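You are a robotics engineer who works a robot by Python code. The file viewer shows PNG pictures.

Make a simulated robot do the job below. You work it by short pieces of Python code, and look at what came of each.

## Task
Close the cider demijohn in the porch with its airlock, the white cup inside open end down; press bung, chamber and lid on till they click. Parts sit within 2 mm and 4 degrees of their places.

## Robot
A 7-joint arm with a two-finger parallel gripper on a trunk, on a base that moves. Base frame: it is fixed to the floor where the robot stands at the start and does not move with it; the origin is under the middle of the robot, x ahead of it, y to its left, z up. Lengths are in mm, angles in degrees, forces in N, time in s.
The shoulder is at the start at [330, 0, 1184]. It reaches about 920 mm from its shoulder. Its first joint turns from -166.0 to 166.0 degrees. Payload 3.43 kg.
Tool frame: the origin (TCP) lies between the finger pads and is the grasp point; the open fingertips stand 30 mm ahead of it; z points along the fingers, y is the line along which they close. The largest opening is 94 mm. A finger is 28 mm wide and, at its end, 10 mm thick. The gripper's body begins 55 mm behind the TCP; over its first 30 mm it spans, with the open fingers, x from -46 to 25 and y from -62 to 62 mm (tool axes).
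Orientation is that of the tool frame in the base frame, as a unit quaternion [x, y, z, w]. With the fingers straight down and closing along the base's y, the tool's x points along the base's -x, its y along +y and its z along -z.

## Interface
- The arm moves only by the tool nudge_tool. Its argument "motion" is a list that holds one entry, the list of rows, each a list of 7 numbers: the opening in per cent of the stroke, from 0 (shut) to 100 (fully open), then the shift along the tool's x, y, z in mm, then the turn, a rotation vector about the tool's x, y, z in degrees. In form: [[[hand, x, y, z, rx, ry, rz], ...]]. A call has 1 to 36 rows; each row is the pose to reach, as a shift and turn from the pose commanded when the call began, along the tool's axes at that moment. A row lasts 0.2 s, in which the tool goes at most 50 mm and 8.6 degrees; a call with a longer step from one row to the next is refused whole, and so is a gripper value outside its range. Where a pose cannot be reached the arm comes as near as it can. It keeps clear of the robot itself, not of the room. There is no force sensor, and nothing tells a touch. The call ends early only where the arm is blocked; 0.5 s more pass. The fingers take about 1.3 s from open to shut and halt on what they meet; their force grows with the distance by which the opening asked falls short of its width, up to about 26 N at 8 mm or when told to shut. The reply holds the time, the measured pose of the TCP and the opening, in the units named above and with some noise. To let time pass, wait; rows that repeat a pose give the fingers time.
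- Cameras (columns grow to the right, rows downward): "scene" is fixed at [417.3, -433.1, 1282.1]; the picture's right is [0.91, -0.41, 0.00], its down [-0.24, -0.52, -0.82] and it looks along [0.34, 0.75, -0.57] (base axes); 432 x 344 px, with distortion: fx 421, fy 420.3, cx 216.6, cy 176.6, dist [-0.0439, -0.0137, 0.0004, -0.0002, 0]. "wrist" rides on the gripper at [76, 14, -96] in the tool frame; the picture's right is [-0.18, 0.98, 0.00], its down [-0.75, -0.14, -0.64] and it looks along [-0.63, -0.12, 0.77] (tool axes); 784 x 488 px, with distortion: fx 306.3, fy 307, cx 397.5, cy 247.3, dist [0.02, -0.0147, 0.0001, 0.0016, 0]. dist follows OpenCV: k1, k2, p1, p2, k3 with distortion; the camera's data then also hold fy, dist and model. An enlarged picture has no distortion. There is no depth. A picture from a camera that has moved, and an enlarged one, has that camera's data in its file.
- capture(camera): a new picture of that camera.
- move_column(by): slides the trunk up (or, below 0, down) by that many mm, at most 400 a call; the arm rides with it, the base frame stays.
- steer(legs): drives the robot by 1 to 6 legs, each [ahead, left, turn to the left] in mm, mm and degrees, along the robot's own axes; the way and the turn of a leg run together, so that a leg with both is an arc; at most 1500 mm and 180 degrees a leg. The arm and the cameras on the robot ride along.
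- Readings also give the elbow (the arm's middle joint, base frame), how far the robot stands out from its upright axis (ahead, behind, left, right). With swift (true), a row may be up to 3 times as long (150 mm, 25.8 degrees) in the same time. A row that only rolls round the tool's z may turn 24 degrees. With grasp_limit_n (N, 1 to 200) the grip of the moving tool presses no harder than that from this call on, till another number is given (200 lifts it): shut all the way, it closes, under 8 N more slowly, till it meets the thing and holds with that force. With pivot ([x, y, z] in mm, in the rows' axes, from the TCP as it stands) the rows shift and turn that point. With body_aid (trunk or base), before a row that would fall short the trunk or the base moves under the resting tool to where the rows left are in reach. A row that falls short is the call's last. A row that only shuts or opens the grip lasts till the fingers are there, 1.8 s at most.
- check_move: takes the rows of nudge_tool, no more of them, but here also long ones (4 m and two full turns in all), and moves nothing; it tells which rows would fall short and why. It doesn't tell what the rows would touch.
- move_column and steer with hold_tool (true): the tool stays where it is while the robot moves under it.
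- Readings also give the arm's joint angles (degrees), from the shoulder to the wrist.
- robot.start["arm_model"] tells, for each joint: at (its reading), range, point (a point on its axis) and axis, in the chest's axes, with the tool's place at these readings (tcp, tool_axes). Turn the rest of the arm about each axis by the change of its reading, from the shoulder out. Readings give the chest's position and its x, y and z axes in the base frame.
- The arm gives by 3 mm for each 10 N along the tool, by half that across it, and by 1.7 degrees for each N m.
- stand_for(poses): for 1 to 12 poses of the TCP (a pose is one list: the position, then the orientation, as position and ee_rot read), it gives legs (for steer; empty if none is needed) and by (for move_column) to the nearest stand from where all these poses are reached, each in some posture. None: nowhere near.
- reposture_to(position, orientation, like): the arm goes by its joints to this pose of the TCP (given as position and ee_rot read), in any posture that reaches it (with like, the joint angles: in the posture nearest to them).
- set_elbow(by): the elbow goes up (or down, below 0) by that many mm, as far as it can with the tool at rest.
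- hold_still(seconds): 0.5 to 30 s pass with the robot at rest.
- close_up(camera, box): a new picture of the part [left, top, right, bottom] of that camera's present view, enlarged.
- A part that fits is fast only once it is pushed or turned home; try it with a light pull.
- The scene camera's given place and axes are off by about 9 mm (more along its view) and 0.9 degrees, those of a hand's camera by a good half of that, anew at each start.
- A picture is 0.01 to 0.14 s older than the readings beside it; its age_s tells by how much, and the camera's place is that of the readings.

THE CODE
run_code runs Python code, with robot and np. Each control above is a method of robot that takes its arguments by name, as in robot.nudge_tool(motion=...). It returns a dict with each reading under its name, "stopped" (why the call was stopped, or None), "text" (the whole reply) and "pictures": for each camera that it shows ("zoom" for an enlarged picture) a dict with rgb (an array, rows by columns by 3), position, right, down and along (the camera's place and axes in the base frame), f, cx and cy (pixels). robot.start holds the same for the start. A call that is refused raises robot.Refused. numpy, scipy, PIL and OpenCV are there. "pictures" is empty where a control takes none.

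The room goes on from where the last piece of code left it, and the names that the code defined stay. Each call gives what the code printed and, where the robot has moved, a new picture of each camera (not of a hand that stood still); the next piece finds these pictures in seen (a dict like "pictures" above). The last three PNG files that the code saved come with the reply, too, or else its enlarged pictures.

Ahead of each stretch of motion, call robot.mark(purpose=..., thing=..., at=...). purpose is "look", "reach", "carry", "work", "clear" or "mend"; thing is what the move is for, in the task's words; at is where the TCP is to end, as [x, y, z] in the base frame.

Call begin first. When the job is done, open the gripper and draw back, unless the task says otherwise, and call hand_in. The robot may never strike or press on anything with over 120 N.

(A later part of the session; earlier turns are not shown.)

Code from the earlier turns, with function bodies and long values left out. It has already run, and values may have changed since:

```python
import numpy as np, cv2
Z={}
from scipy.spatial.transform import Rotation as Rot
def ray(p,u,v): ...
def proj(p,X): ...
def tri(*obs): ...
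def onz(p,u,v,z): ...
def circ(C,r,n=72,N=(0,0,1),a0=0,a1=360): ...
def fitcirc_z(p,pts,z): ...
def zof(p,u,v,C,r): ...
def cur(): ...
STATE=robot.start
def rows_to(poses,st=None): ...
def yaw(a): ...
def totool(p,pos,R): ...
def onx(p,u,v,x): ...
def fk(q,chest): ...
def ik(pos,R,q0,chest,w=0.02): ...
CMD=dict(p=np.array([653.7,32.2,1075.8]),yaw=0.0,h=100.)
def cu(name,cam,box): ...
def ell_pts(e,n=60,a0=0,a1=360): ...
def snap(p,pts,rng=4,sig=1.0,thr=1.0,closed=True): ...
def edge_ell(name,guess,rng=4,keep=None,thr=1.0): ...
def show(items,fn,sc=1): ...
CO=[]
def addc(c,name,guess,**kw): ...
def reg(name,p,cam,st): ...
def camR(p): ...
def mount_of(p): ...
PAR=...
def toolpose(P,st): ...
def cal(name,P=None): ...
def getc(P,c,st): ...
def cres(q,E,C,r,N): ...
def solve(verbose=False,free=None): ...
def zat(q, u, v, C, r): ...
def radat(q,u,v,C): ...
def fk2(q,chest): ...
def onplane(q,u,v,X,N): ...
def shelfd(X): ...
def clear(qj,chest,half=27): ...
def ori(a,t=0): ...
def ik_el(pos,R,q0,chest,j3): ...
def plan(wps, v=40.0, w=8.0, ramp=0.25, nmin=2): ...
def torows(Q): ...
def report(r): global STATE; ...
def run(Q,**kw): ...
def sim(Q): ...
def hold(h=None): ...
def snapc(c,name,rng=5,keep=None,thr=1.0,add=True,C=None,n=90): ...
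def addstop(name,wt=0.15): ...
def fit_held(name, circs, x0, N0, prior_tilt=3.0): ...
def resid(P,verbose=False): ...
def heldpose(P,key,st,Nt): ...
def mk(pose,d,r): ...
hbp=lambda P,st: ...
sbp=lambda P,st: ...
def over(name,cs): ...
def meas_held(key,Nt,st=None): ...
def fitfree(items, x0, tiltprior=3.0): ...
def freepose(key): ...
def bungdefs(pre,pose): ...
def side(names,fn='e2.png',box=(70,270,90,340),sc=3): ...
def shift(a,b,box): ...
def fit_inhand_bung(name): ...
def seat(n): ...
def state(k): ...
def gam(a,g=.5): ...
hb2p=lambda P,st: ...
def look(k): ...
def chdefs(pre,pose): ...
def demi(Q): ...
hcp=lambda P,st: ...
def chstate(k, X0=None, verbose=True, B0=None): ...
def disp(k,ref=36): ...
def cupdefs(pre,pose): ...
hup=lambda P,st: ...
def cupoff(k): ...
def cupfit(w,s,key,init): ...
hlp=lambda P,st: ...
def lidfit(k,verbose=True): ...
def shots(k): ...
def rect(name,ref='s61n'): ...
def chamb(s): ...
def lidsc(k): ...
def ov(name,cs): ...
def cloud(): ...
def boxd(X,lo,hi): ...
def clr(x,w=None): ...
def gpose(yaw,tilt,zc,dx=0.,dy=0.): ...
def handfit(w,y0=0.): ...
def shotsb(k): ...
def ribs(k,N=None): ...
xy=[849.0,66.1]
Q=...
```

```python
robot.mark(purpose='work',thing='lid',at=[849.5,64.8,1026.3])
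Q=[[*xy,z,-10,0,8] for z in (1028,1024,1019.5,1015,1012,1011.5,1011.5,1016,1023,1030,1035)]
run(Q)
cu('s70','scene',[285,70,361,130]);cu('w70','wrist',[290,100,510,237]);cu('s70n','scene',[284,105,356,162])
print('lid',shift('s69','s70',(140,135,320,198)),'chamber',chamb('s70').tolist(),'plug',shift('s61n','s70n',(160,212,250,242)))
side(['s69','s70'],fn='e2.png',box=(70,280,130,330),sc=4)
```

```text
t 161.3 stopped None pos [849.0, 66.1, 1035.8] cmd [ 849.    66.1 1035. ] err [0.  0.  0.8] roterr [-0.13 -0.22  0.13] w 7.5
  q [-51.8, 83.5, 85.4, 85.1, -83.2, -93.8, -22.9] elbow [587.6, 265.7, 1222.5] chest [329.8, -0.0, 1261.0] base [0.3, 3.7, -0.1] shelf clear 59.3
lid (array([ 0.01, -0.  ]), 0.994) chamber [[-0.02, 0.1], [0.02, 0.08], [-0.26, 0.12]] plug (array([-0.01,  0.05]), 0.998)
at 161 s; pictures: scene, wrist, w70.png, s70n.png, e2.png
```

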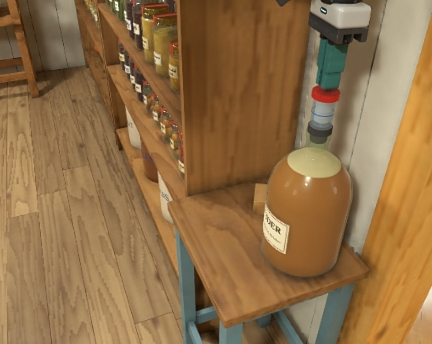

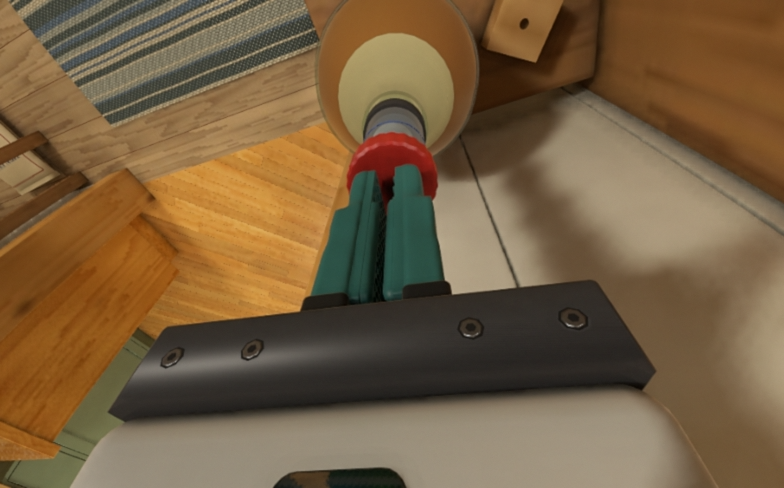

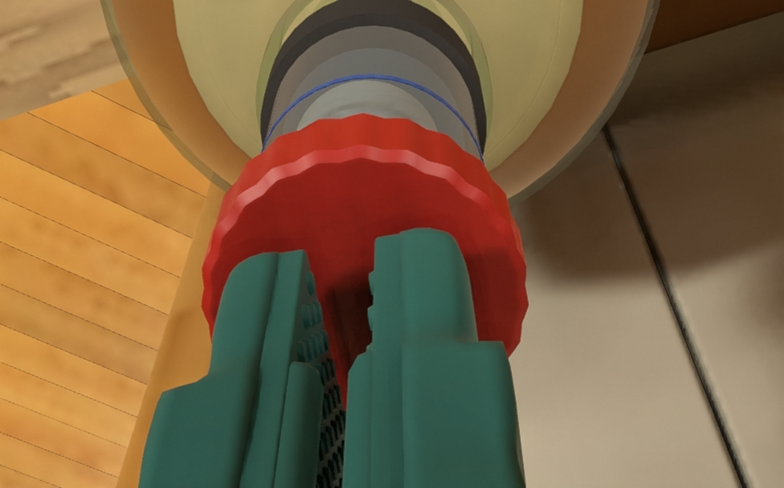

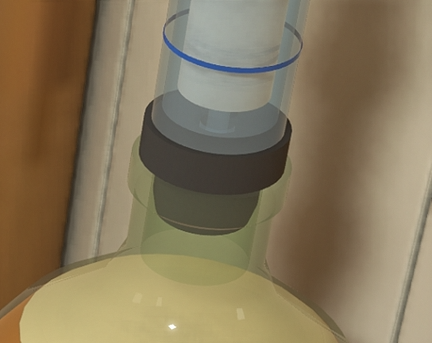

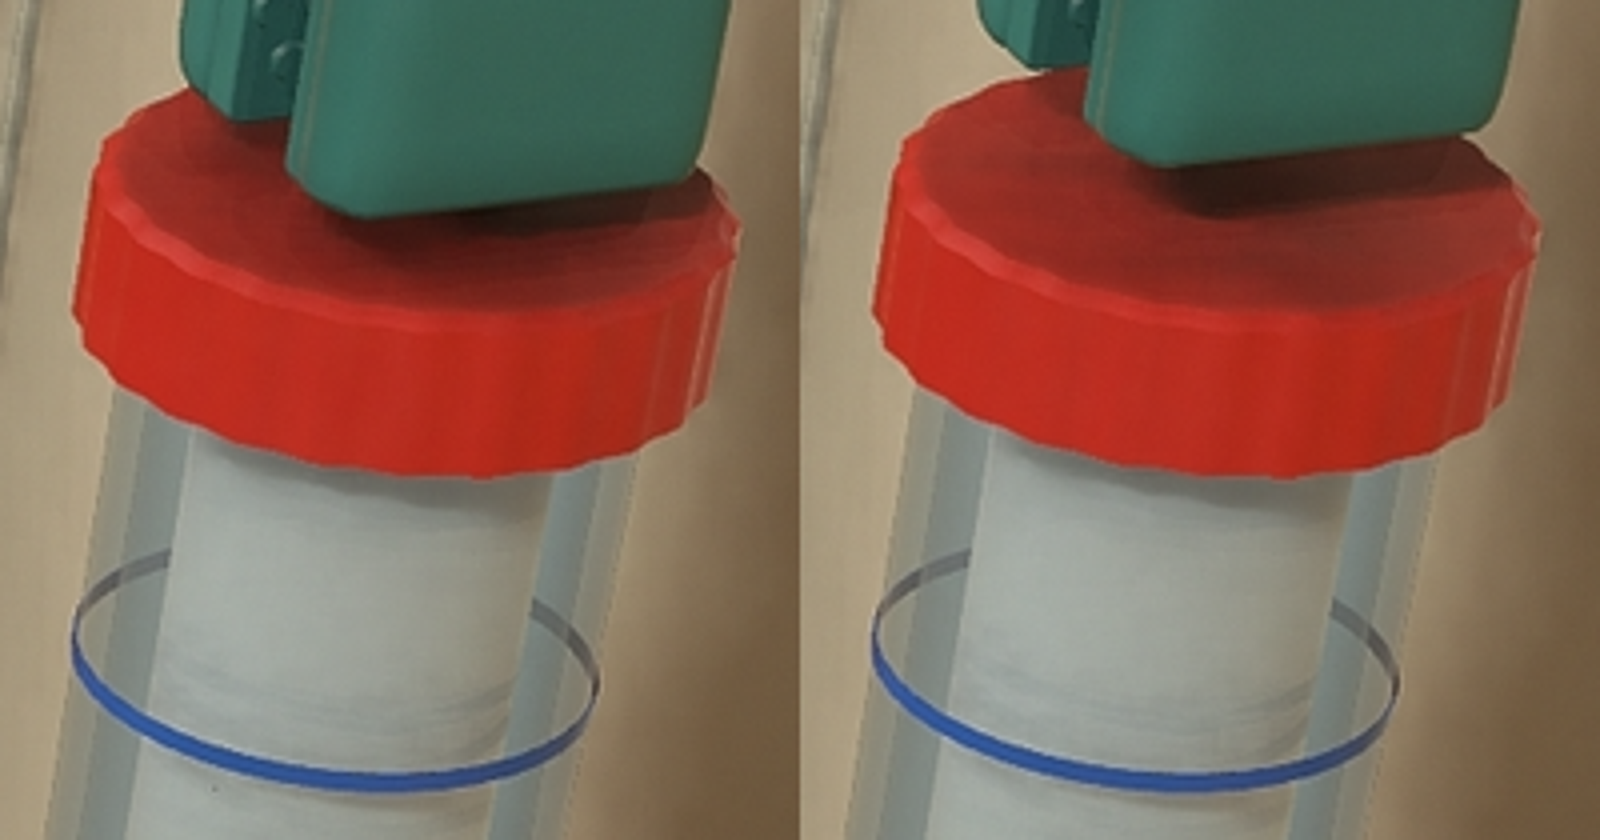

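```python
robot.mark(purpose='mend',thing='lid',at=[849.4,64.7,1022])
xy=[849.0,66.05]
Q=[[*xy,1035,-10,0,60]]+[[*xy,z,y,0,h] for z,y,h in ((1031,-9,60),(1024,-7,60),(1018,-5.6,58),(1016.3,-5.6,54),(1016.3,-5.6,30),(1018,-5.6,30),(1020.5,-5.6,30),(1021.3,-5.6,30))]
run(Q)
shots(71);PAR['hl71']=np.array([0.2,0,19.3,0,0.]);lidfit(71);print('lid side,z',lidsc(71),'ribs',ribs(71,24),'chamber',chamb('s71').tolist())
```

```text
t 164.8 stopped None pos [850.5, 65.0, 1021.3] cmd [ 849.     66.05 1021.3 ] err [ 1.5  -1.05  0.  ] roterr [-0.23  0.01  0.1 ] w 44.3
  q [-51.8, 82.2, 86.7, 84.8, -82.0, -92.4, -27.1] elbow [589.4, 267.1, 1217.2] chest [330.4, -0.4, 1264.7] base [0.3, 3.7, -0.1] shelf clear 60.3
hand [ 849.4    64.52 1021.52] hand-cmd [ 0.4  -1.53  0.22] held [ 0.54  0.06 19.21 -0.31 -0.28] 
lid top [ 848.91   64.55 1002.31] tilt [-0.41 -0.04] vs rim [-0.65 -0.31 10.12]
lid side,z [-0.37  9.78] ribs (np.float64(0.22), np.float64(10.6)) chamber [[-0.14, 0.27], [-0.03, 0.04], [-0.75, 0.14]]
at 165 s; pictures: scene, wrist, w71.png, s71.png, e.png
```

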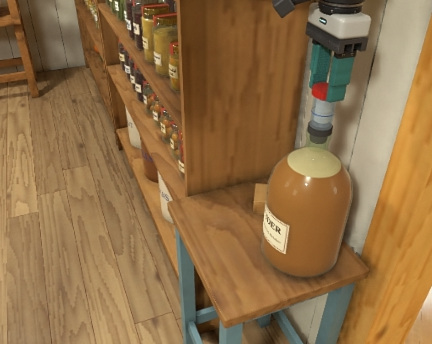

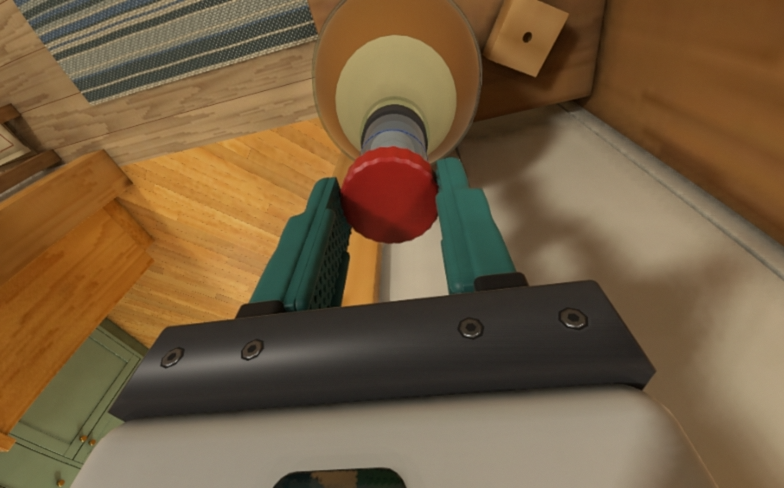

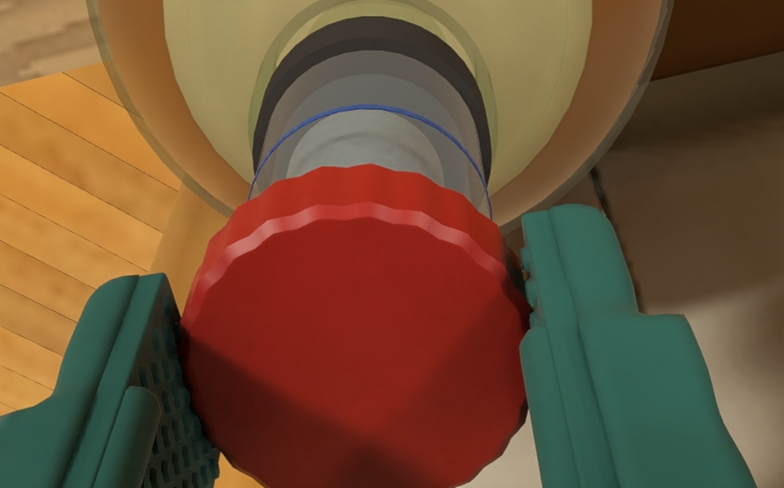

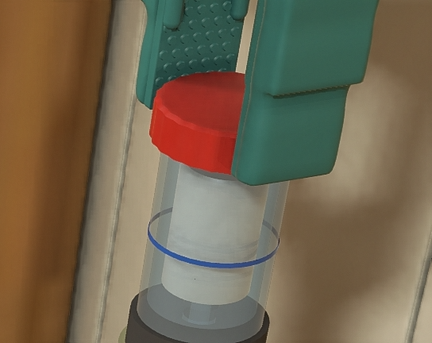

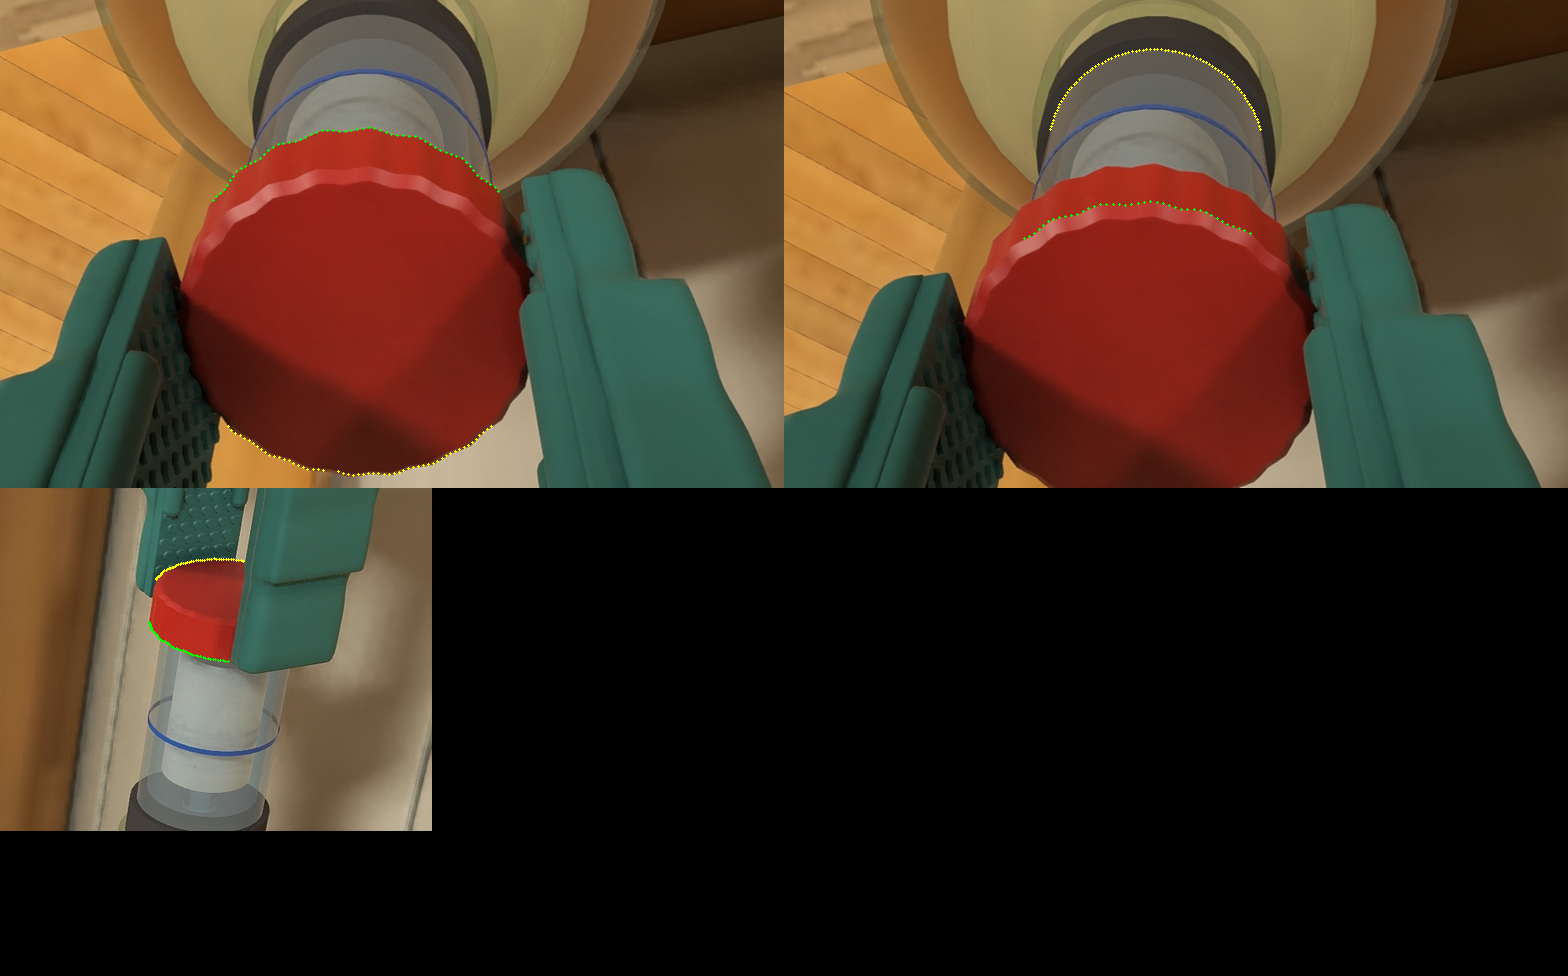

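```python
robot.mark(purpose='work',thing='lid',at=[850.1,64.9,1015])
xy=[849.77,66.25]
run([[*xy,z,-3.1,0,30] for z in (1020,1017.5,1014.5,1011,1008,1006)])
shots(72);PAR['hl72']=np.array([0.5,0,17.8,0,0.]);lidfit(72);print('lid side,z',lidsc(72),'ribs',ribs(72,24),'chamber',chamb('s72').tolist())
```

```text
t 166.1 stopped None pos [849.9, 66.3, 1016.6] cmd [ 849.77   66.25 1006.  ] err [ 0.13  0.05 10.6 ] roterr [-0.23 -0.11  0.35] w 44.3
  q [-51.7, 81.4, 86.7, 84.3, -81.3, -92.2, -29.3] elbow [590.5, 265.7, 1209.4] chest [329.9, -0.3, 1266.6] base [0.3, 3.7, -0.1] shelf clear 60.9
hand [ 848.76   65.17 1018.04] hand-cmd [-1.01 -1.08 12.04] held [ 0.57  0.03 19.17 -0.74 -0.38] 
lid top [848.38  65.14 998.87] tilt [-0.97 -0.47] vs rim [-1.18  0.28  6.68]
lid side,z [-1.99  7.07] ribs (np.float64(0.21), np.float64(13.1)) chamber [[0.16, -0.06], [0.13, 0.21], [0.11, 0.04]]
at 166 s; pictures: scene, wrist, w72.png, s72.png, e.png
```

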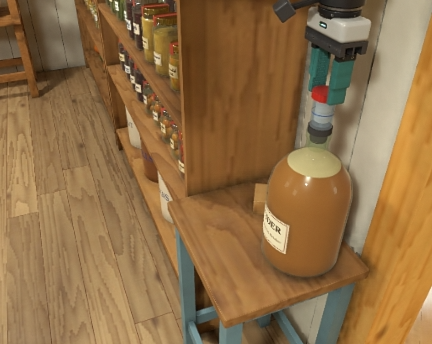

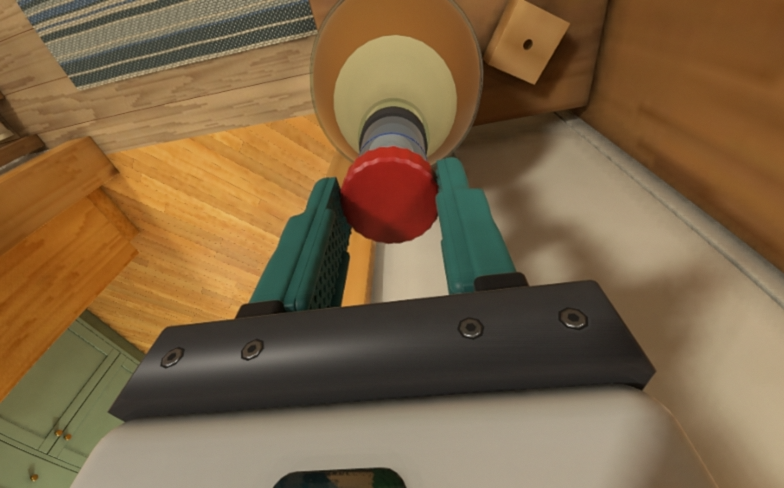

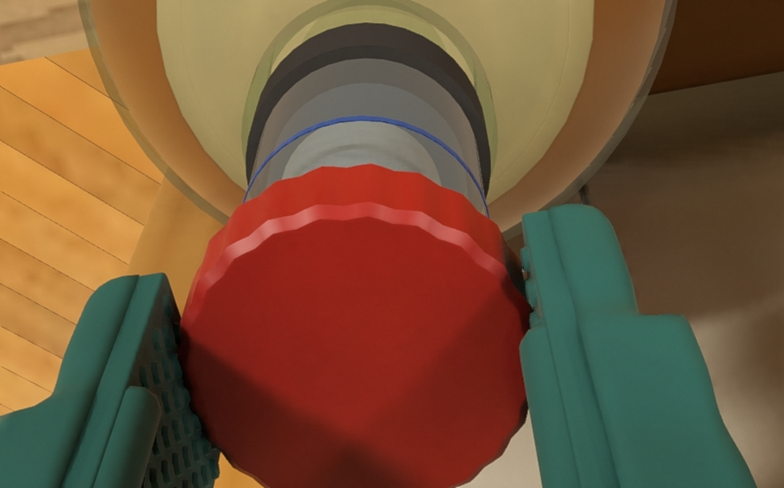

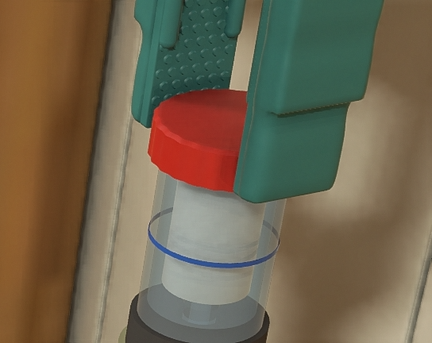

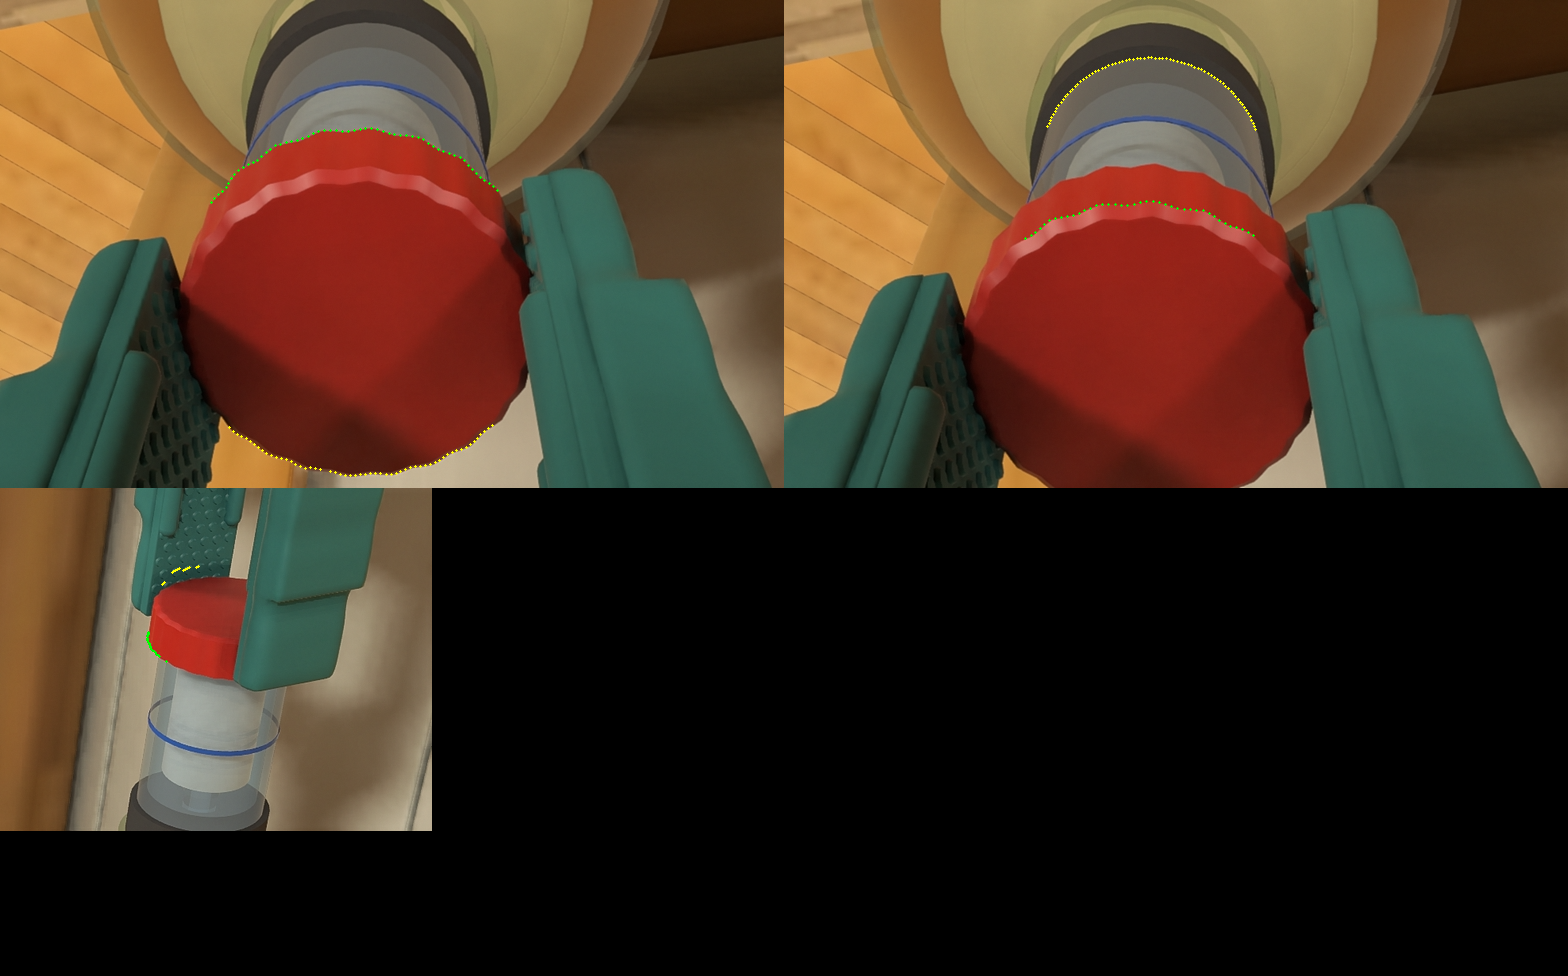

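```python
def refit(k,hl,handz):
    key='hl%s'%k;dk='d%s'%Z['w%s'%k]['state']['time_s']
    CO[:]=[x for x in CO if not(x[0].startswith(key) or x[1]=='w%s'%k)]
    PAR[key]=np.array(hl,float);PAR[dk][:]=0;t,R=toolpose(PAR,Z['w%s'%k]['state'])
    want=np.r_[849.5,64.85,handz]-R.apply(PAR[key][:3])*[1,1,0];PAR[dk][:3]=want-t
    lidfit(k);print('lid side,z',lidsc(k),'ribs',ribs(k,24),'chamber',chamb('s%s'%k).tolist())
refit(72,[0.55,0.05,19.2,-.3,-.3],1015.8)
```

```text
hand [ 849.97   64.91 1015.85] hand-cmd [ 0.2  -1.34  9.85] held [ 0.5   0.06 19.27 -0.18 -0.3 ] 
lid top [849.52  64.92 996.58] tilt [-0.45  0.06] vs rim [-0.04  0.07  4.39]
lid side,z [-0.04  4.34] ribs (np.float64(0.21), np.float64(13.0)) chamber [[0.16, -0.06], [0.13, 0.21], [0.11, 0.04]]
at 166 s; pictures: e.png
```

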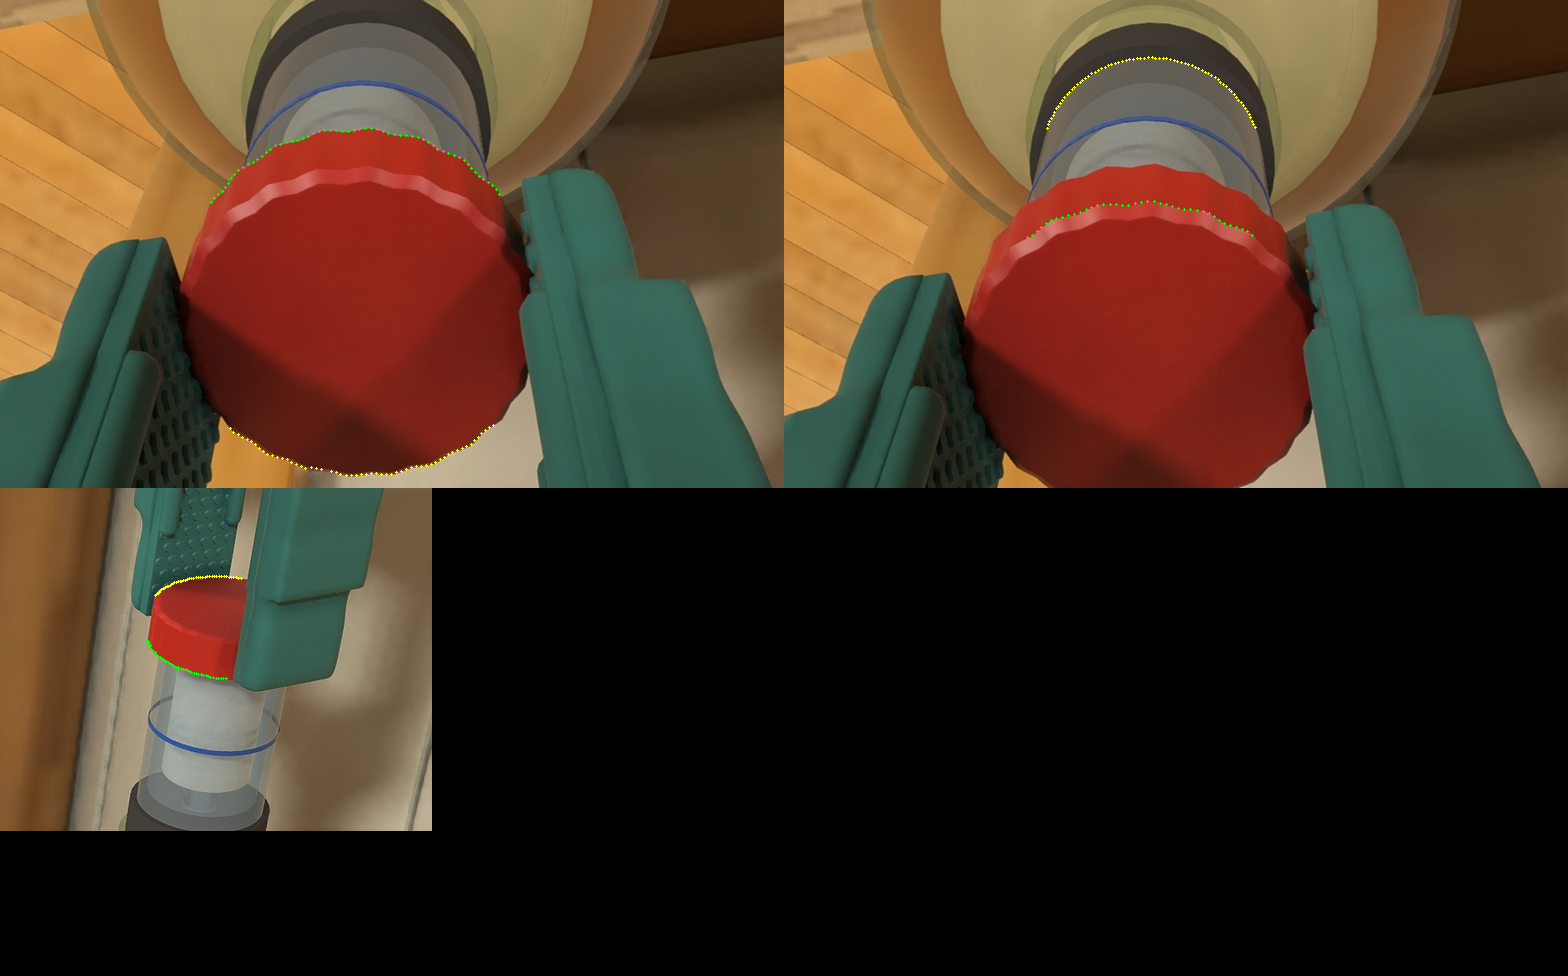

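```python
run([[*xy,z,-3.1,0,30] for z in (1008.5,1011,1012.5,1012.7)])
shots(73);refit(73,[0.5,0.05,19.25,-.2,-.3],1016.2)
```

```text
t 167.0 stopped None pos [849.9, 66.3, 1016.6] cmd [ 849.77   66.25 1012.7 ] err [0.13 0.05 3.9 ] roterr [-0.23 -0.11  0.35] w 44.3
  q [-51.7, 81.4, 86.6, 84.4, -81.2, -92.4, -29.4] elbow [587.4, 266.7, 1209.8] chest [329.5, 0.3, 1265.1] base [0.3, 3.7, -0.1] shelf clear 60.7
hand [ 849.97   64.92 1015.88] hand-cmd [ 0.2  -1.33  3.18] held [ 0.5   0.06 19.29 -0.19 -0.29] 
lid top [849.52  64.93 996.59] tilt [-0.42  0.04] vs rim [-0.04  0.08  4.4 ]
lid side,z [-0.05  4.36] ribs (np.float64(0.21), np.float64(13.0)) chamber [[0.17, -0.09], [0.12, 0.18], [0.18, 0.02]]
at 167 s; pictures: scene, wrist, w73.png, s73.png, e.png
```

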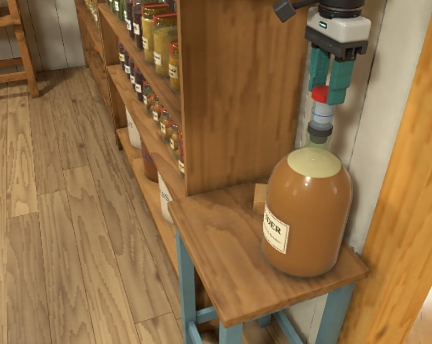

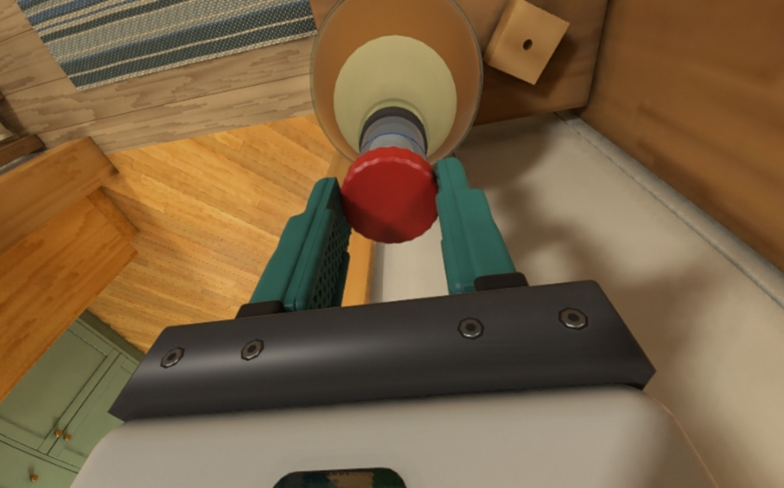

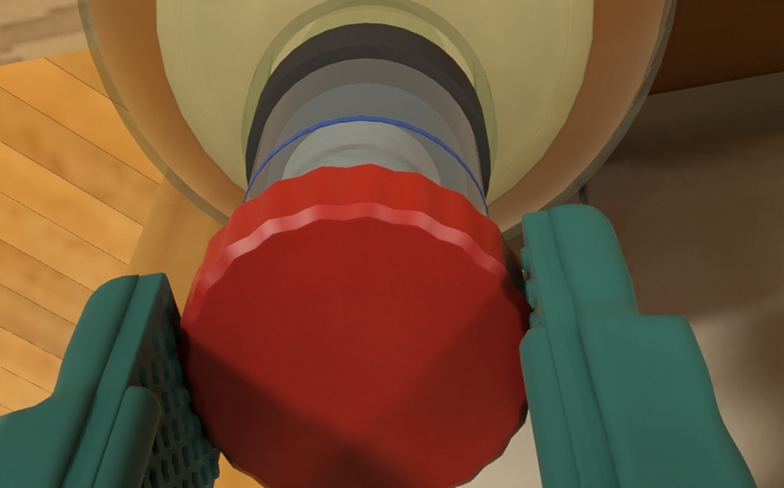

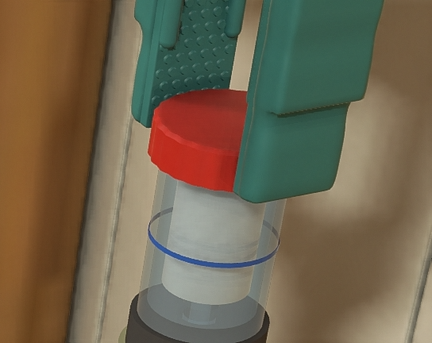

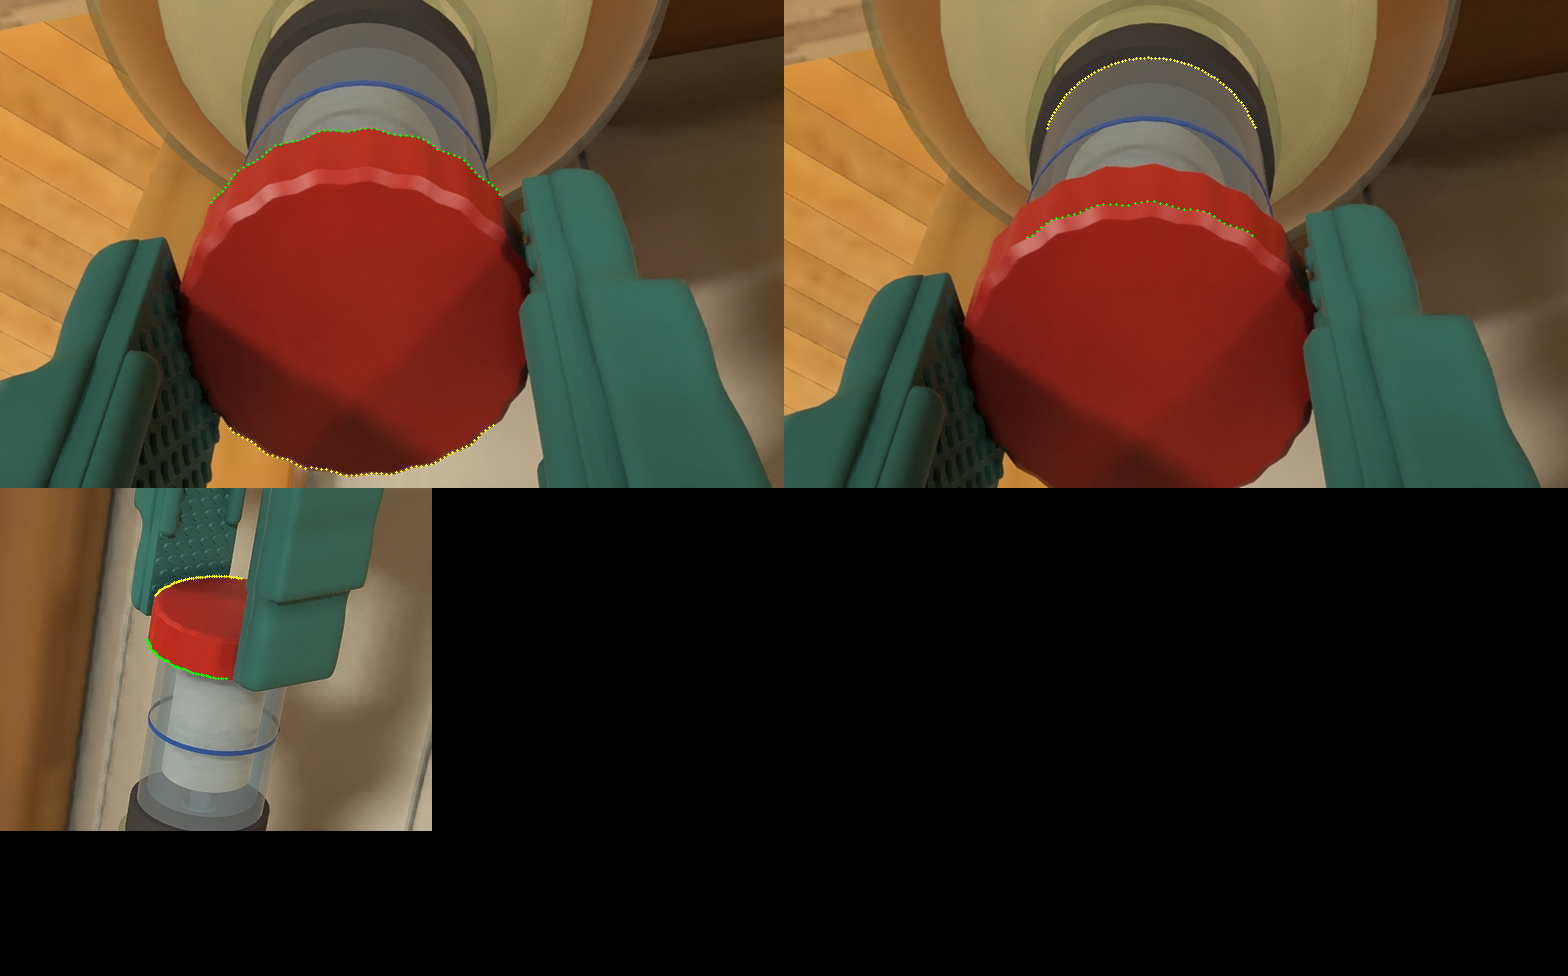

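```python
LCc=np.array([849.52,64.92])-np.array([0.2,-1.33])   # lid axis in command space
def lidxy(yaw): return LCc+Rot.from_euler('z',yaw,degrees=True).apply([0.47,0,0])[:2]
run([[*lidxy(y),z,y,0,30] for y,z in ((-3.1,1013.6),(-2,1014),(1,1014),(4.5,1014),(6.9,1014))],grasp_limit_n=3)
shots(74);refit(74,[0.5,0.05,19.0,-.2,-.3],1015.6)
```

```text
t 168.4 stopped None pos [850.2, 66.4, 1016.4] cmd [ 849.79   66.31 1014.  ] err [0.41 0.09 2.4 ] roterr [-0.33 -0.25 -0.02] w 44.8
  q [-51.7, 80.7, 85.8, 84.4, -80.5, -93.0, -39.0] elbow [586.8, 263.5, 1208.9] chest [329.7, 0.3, 1265.3] base [0.3, 3.7, -0.1] shelf clear 61.1
hand [ 850.26   65.16 1015.71] hand-cmd [ 0.48 -1.15  1.71] held [ 1.02  0.03 19.1  -0.15 -0.36] 
lid top [849.32  64.97 996.61] tilt [-0.56  0.07] vs rim [-0.24  0.12  4.42]
lid side,z [-0.19  4.31] ribs (np.float64(0.21), np.float64(5.9)) chamber [[-0.11, 0.19], [-0.1, -0.09], [-0.44, 0.09]]
at 168 s; pictures: scene, wrist, w74.png, s74.png, e.png
```

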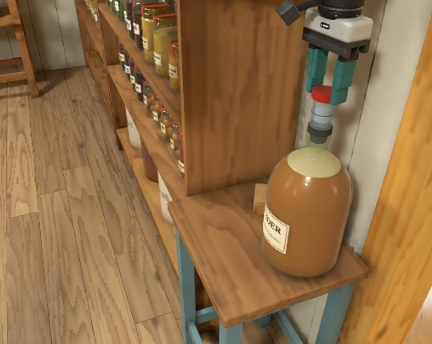

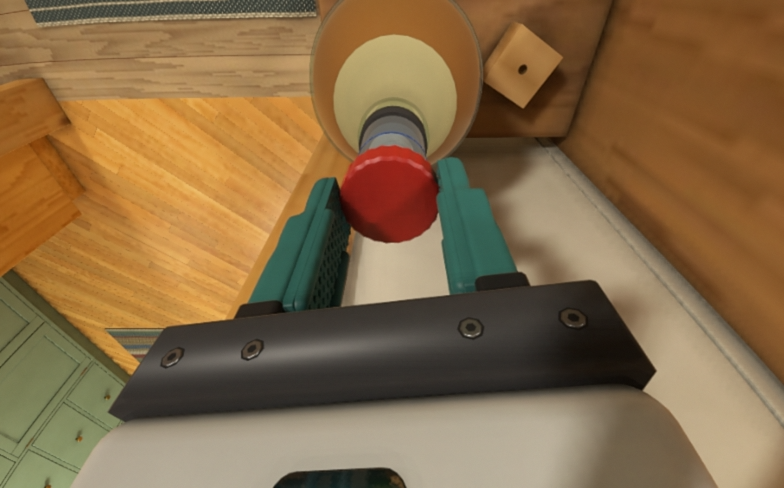

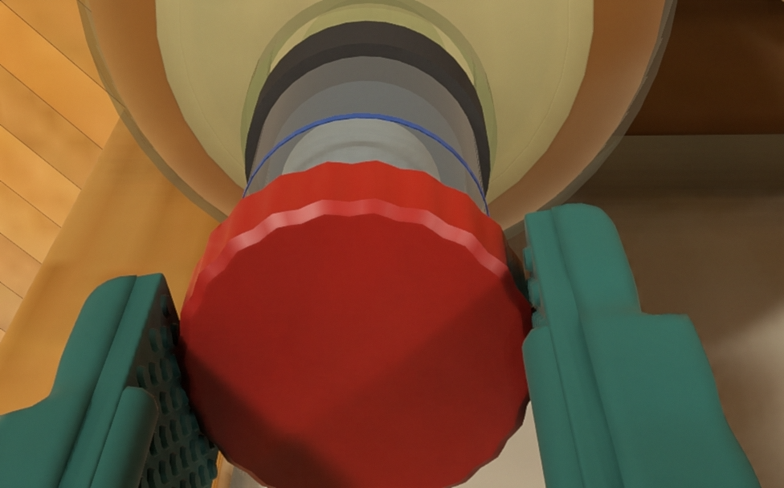

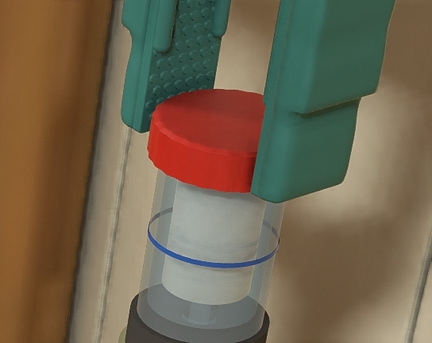

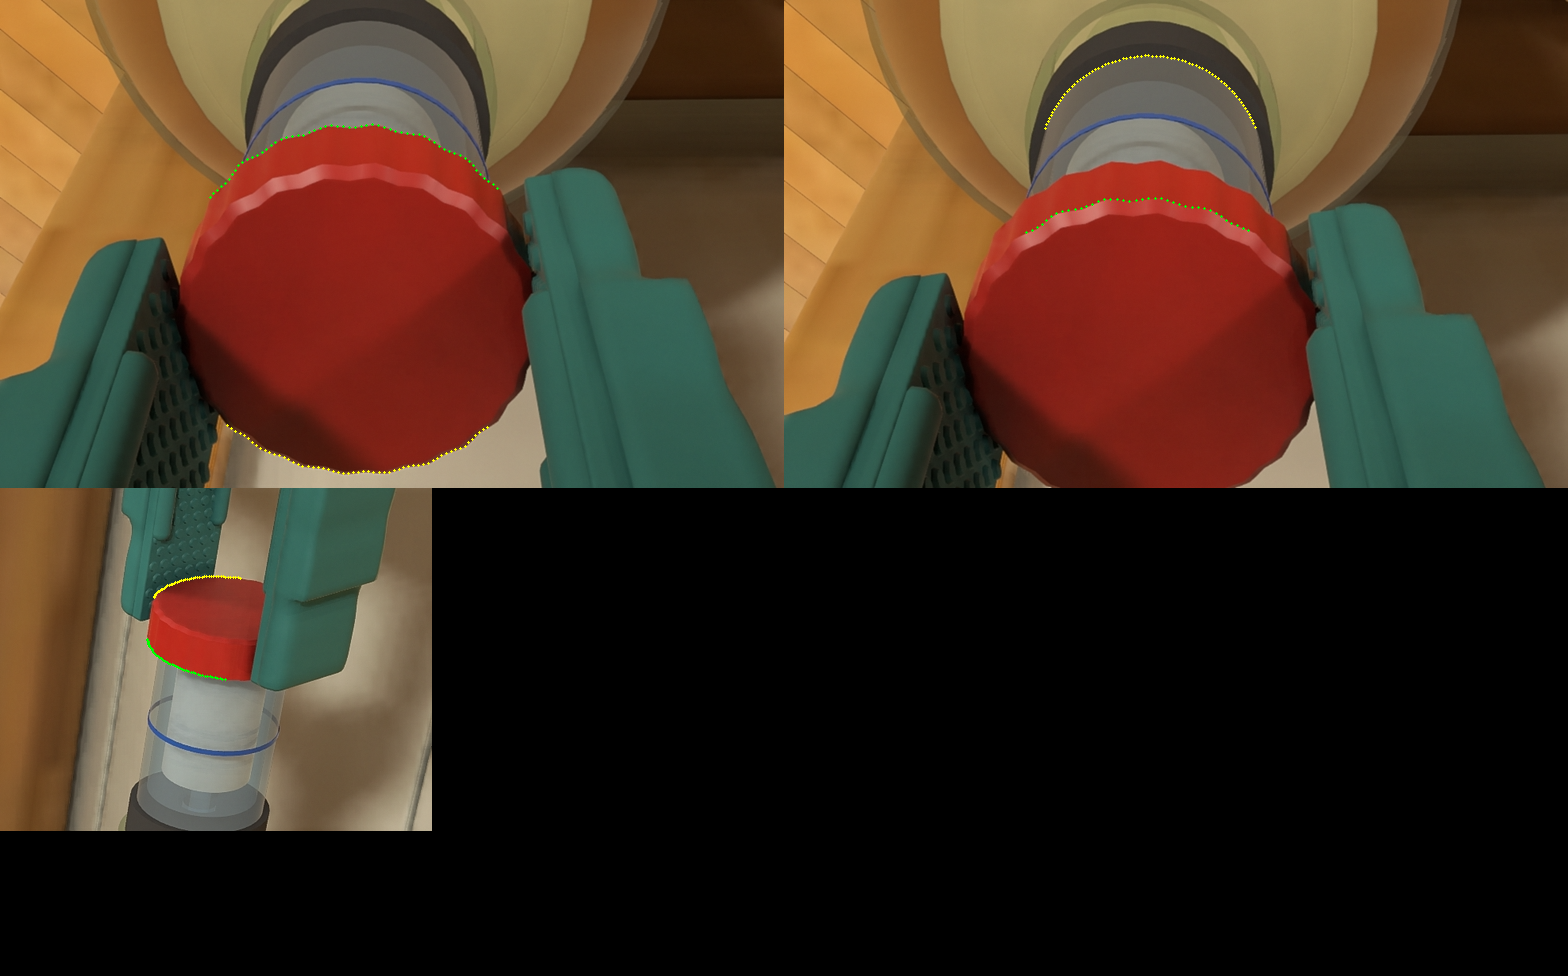

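```python
xy=lidxy(6.9)+[0.45,0.05]
run([[*xy,z,6.9,0,30] for z in (1014,1012,1009,1006.5,1006,1009,1012,1013.8)],grasp_limit_n=200)
shots(75);refit(75,[1.0,0.05,18.5,-.2,-.3],1015.1)
```

```text
t 170.2 stopped None pos [850.4, 66.2, 1016.4] cmd [ 850.24   66.36 1013.8 ] err [ 0.16 -0.16  2.6 ] roterr [-0.11 -0.01  0.1 ] w 43.9
  q [-51.5, 81.3, 86.5, 84.2, -81.1, -92.5, -39.2] elbow [588.1, 265.8, 1214.6] chest [329.5, 0.5, 1265.0] base [0.3, 3.7, -0.1] shelf clear 60.9
hand [ 850.57   64.92 1015.69] hand-cmd [ 0.33 -1.43  1.89] held [ 1.01  0.03 19.08 -0.2  -0.28] 
lid top [849.57  64.79 996.61] tilt [-0.29 -0.1 ] vs rim [ 0.01 -0.06  4.41]
lid side,z [0.07 4.38] ribs (np.float64(0.21), np.float64(6.0)) chamber [[0.39, -0.25], [0.35, 0.37], [0.24, 0.07]]
at 170 s; pictures: scene, wrist, w75.png, s75.png, e.png
```

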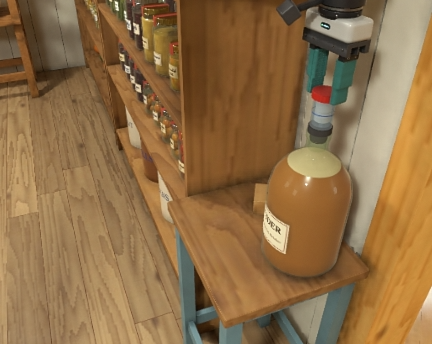

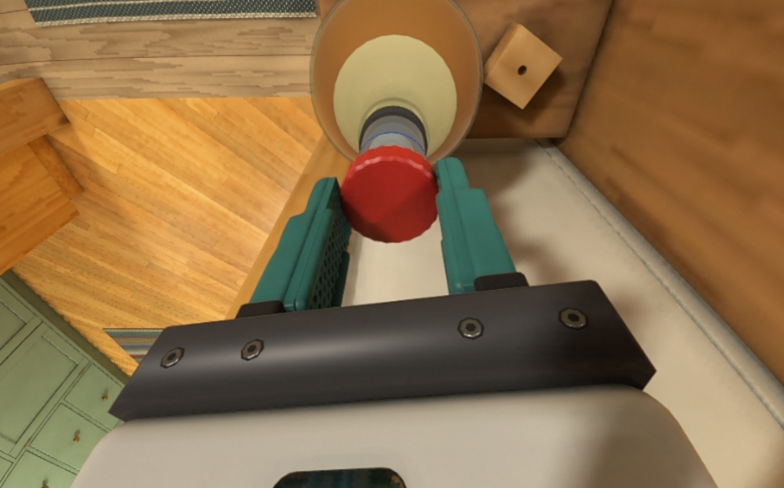

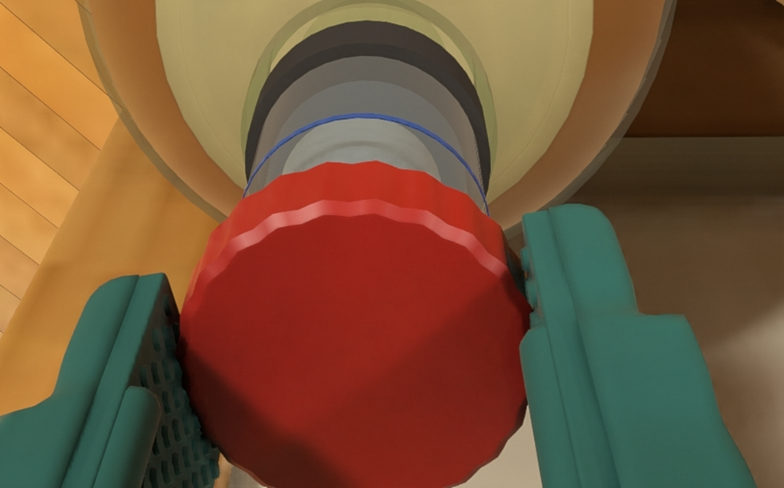

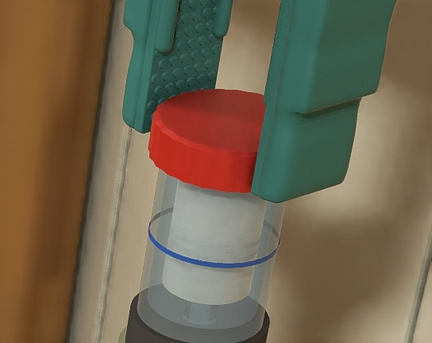

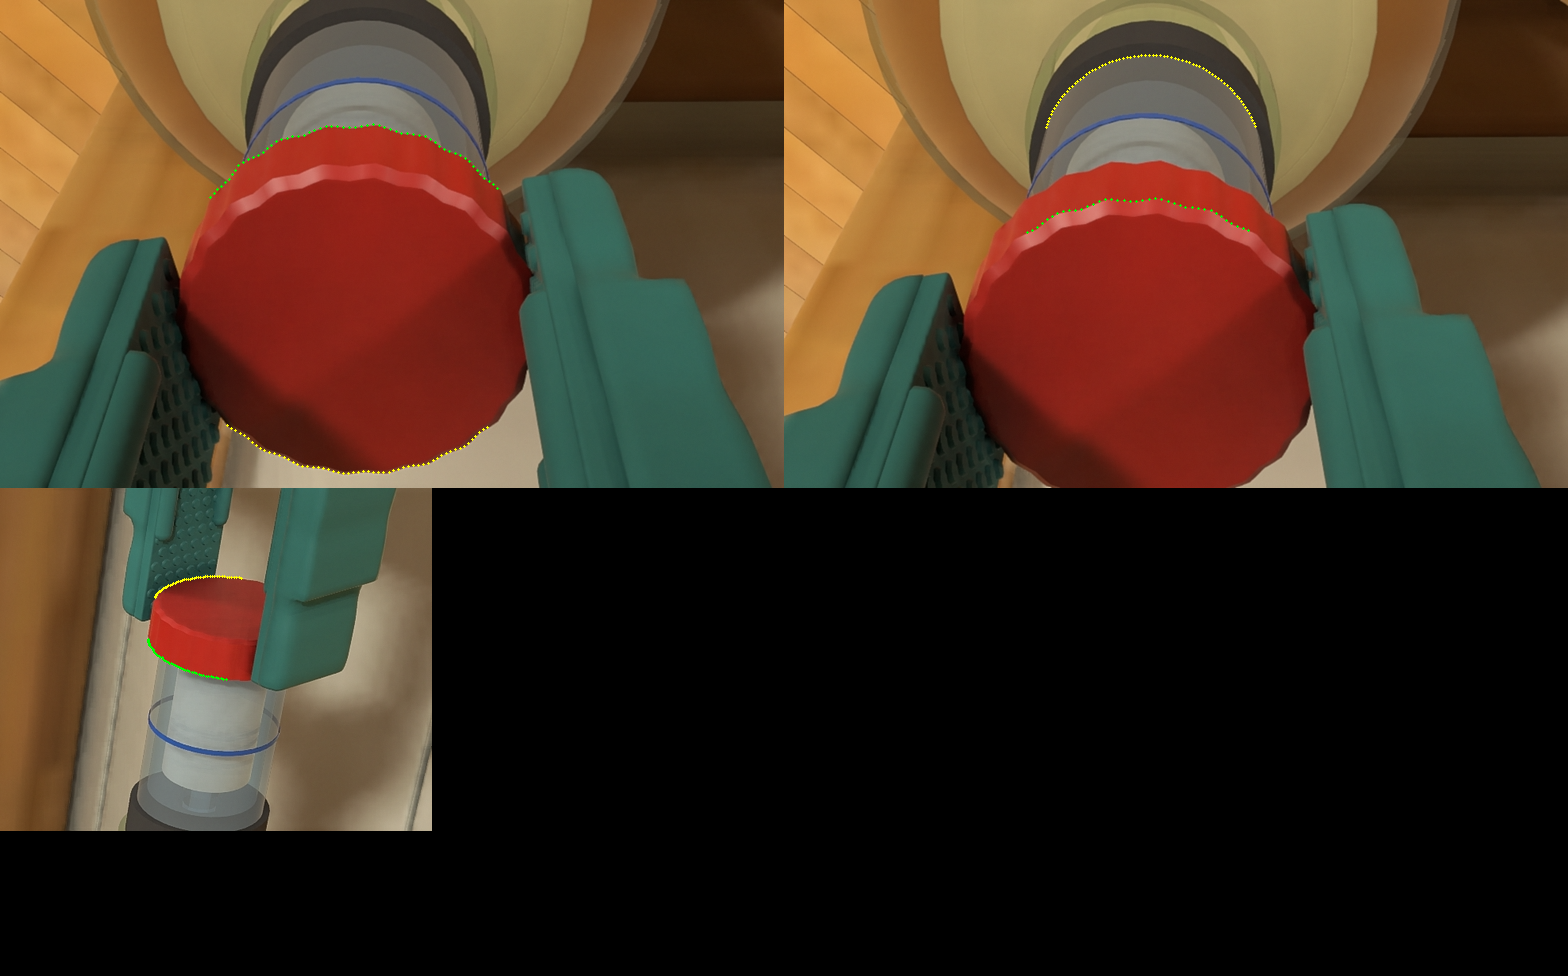

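```python
run([[*xy,z,6.9,0,30] for z in (1014,1014.3,1015.3,1016.7,1018,1018.7)],grasp_limit_n=2)
shots(76)
print('lid in scene',shift('s75','s76',(150,140,250,200)))
refit(76,[1.0,0.05,22.0,-.2,-.3],1018.6)
```

```text
t 171.7 stopped None pos [851.9, 66.2, 1018.1] cmd [ 850.24   66.36 1018.7 ] err [ 1.66 -0.16 -0.6 ] roterr [-0.12  0.11 -0.02] w 45.0
  q [-51.6, 81.6, 86.3, 84.2, -81.4, -92.8, -39.1] elbow [583.5, 264.7, 1217.8] chest [329.8, 0.3, 1265.1] base [0.3, 3.7, -0.1] shelf clear 60.3
lid in scene (array([-0.43,  0.19]), 0.992)
hand [ 850.99   65.05 1018.79] hand-cmd [ 0.75 -1.3   0.09] held [ 1.48  0.1  22.19 -0.13 -0.41] 
lid top [849.48  64.93 996.6 ] tilt [-0.32 -0.05] vs rim [-0.08  0.07  4.41]
lid side,z [-0.09  4.39] ribs (np.float64(0.21), np.float64(6.3)) chamber [[0.05, -0.02], [0.01, 0.03], [0.07, -0.02]]
at 172 s; pictures: scene, wrist, w76.png, s76.png, e.png
```

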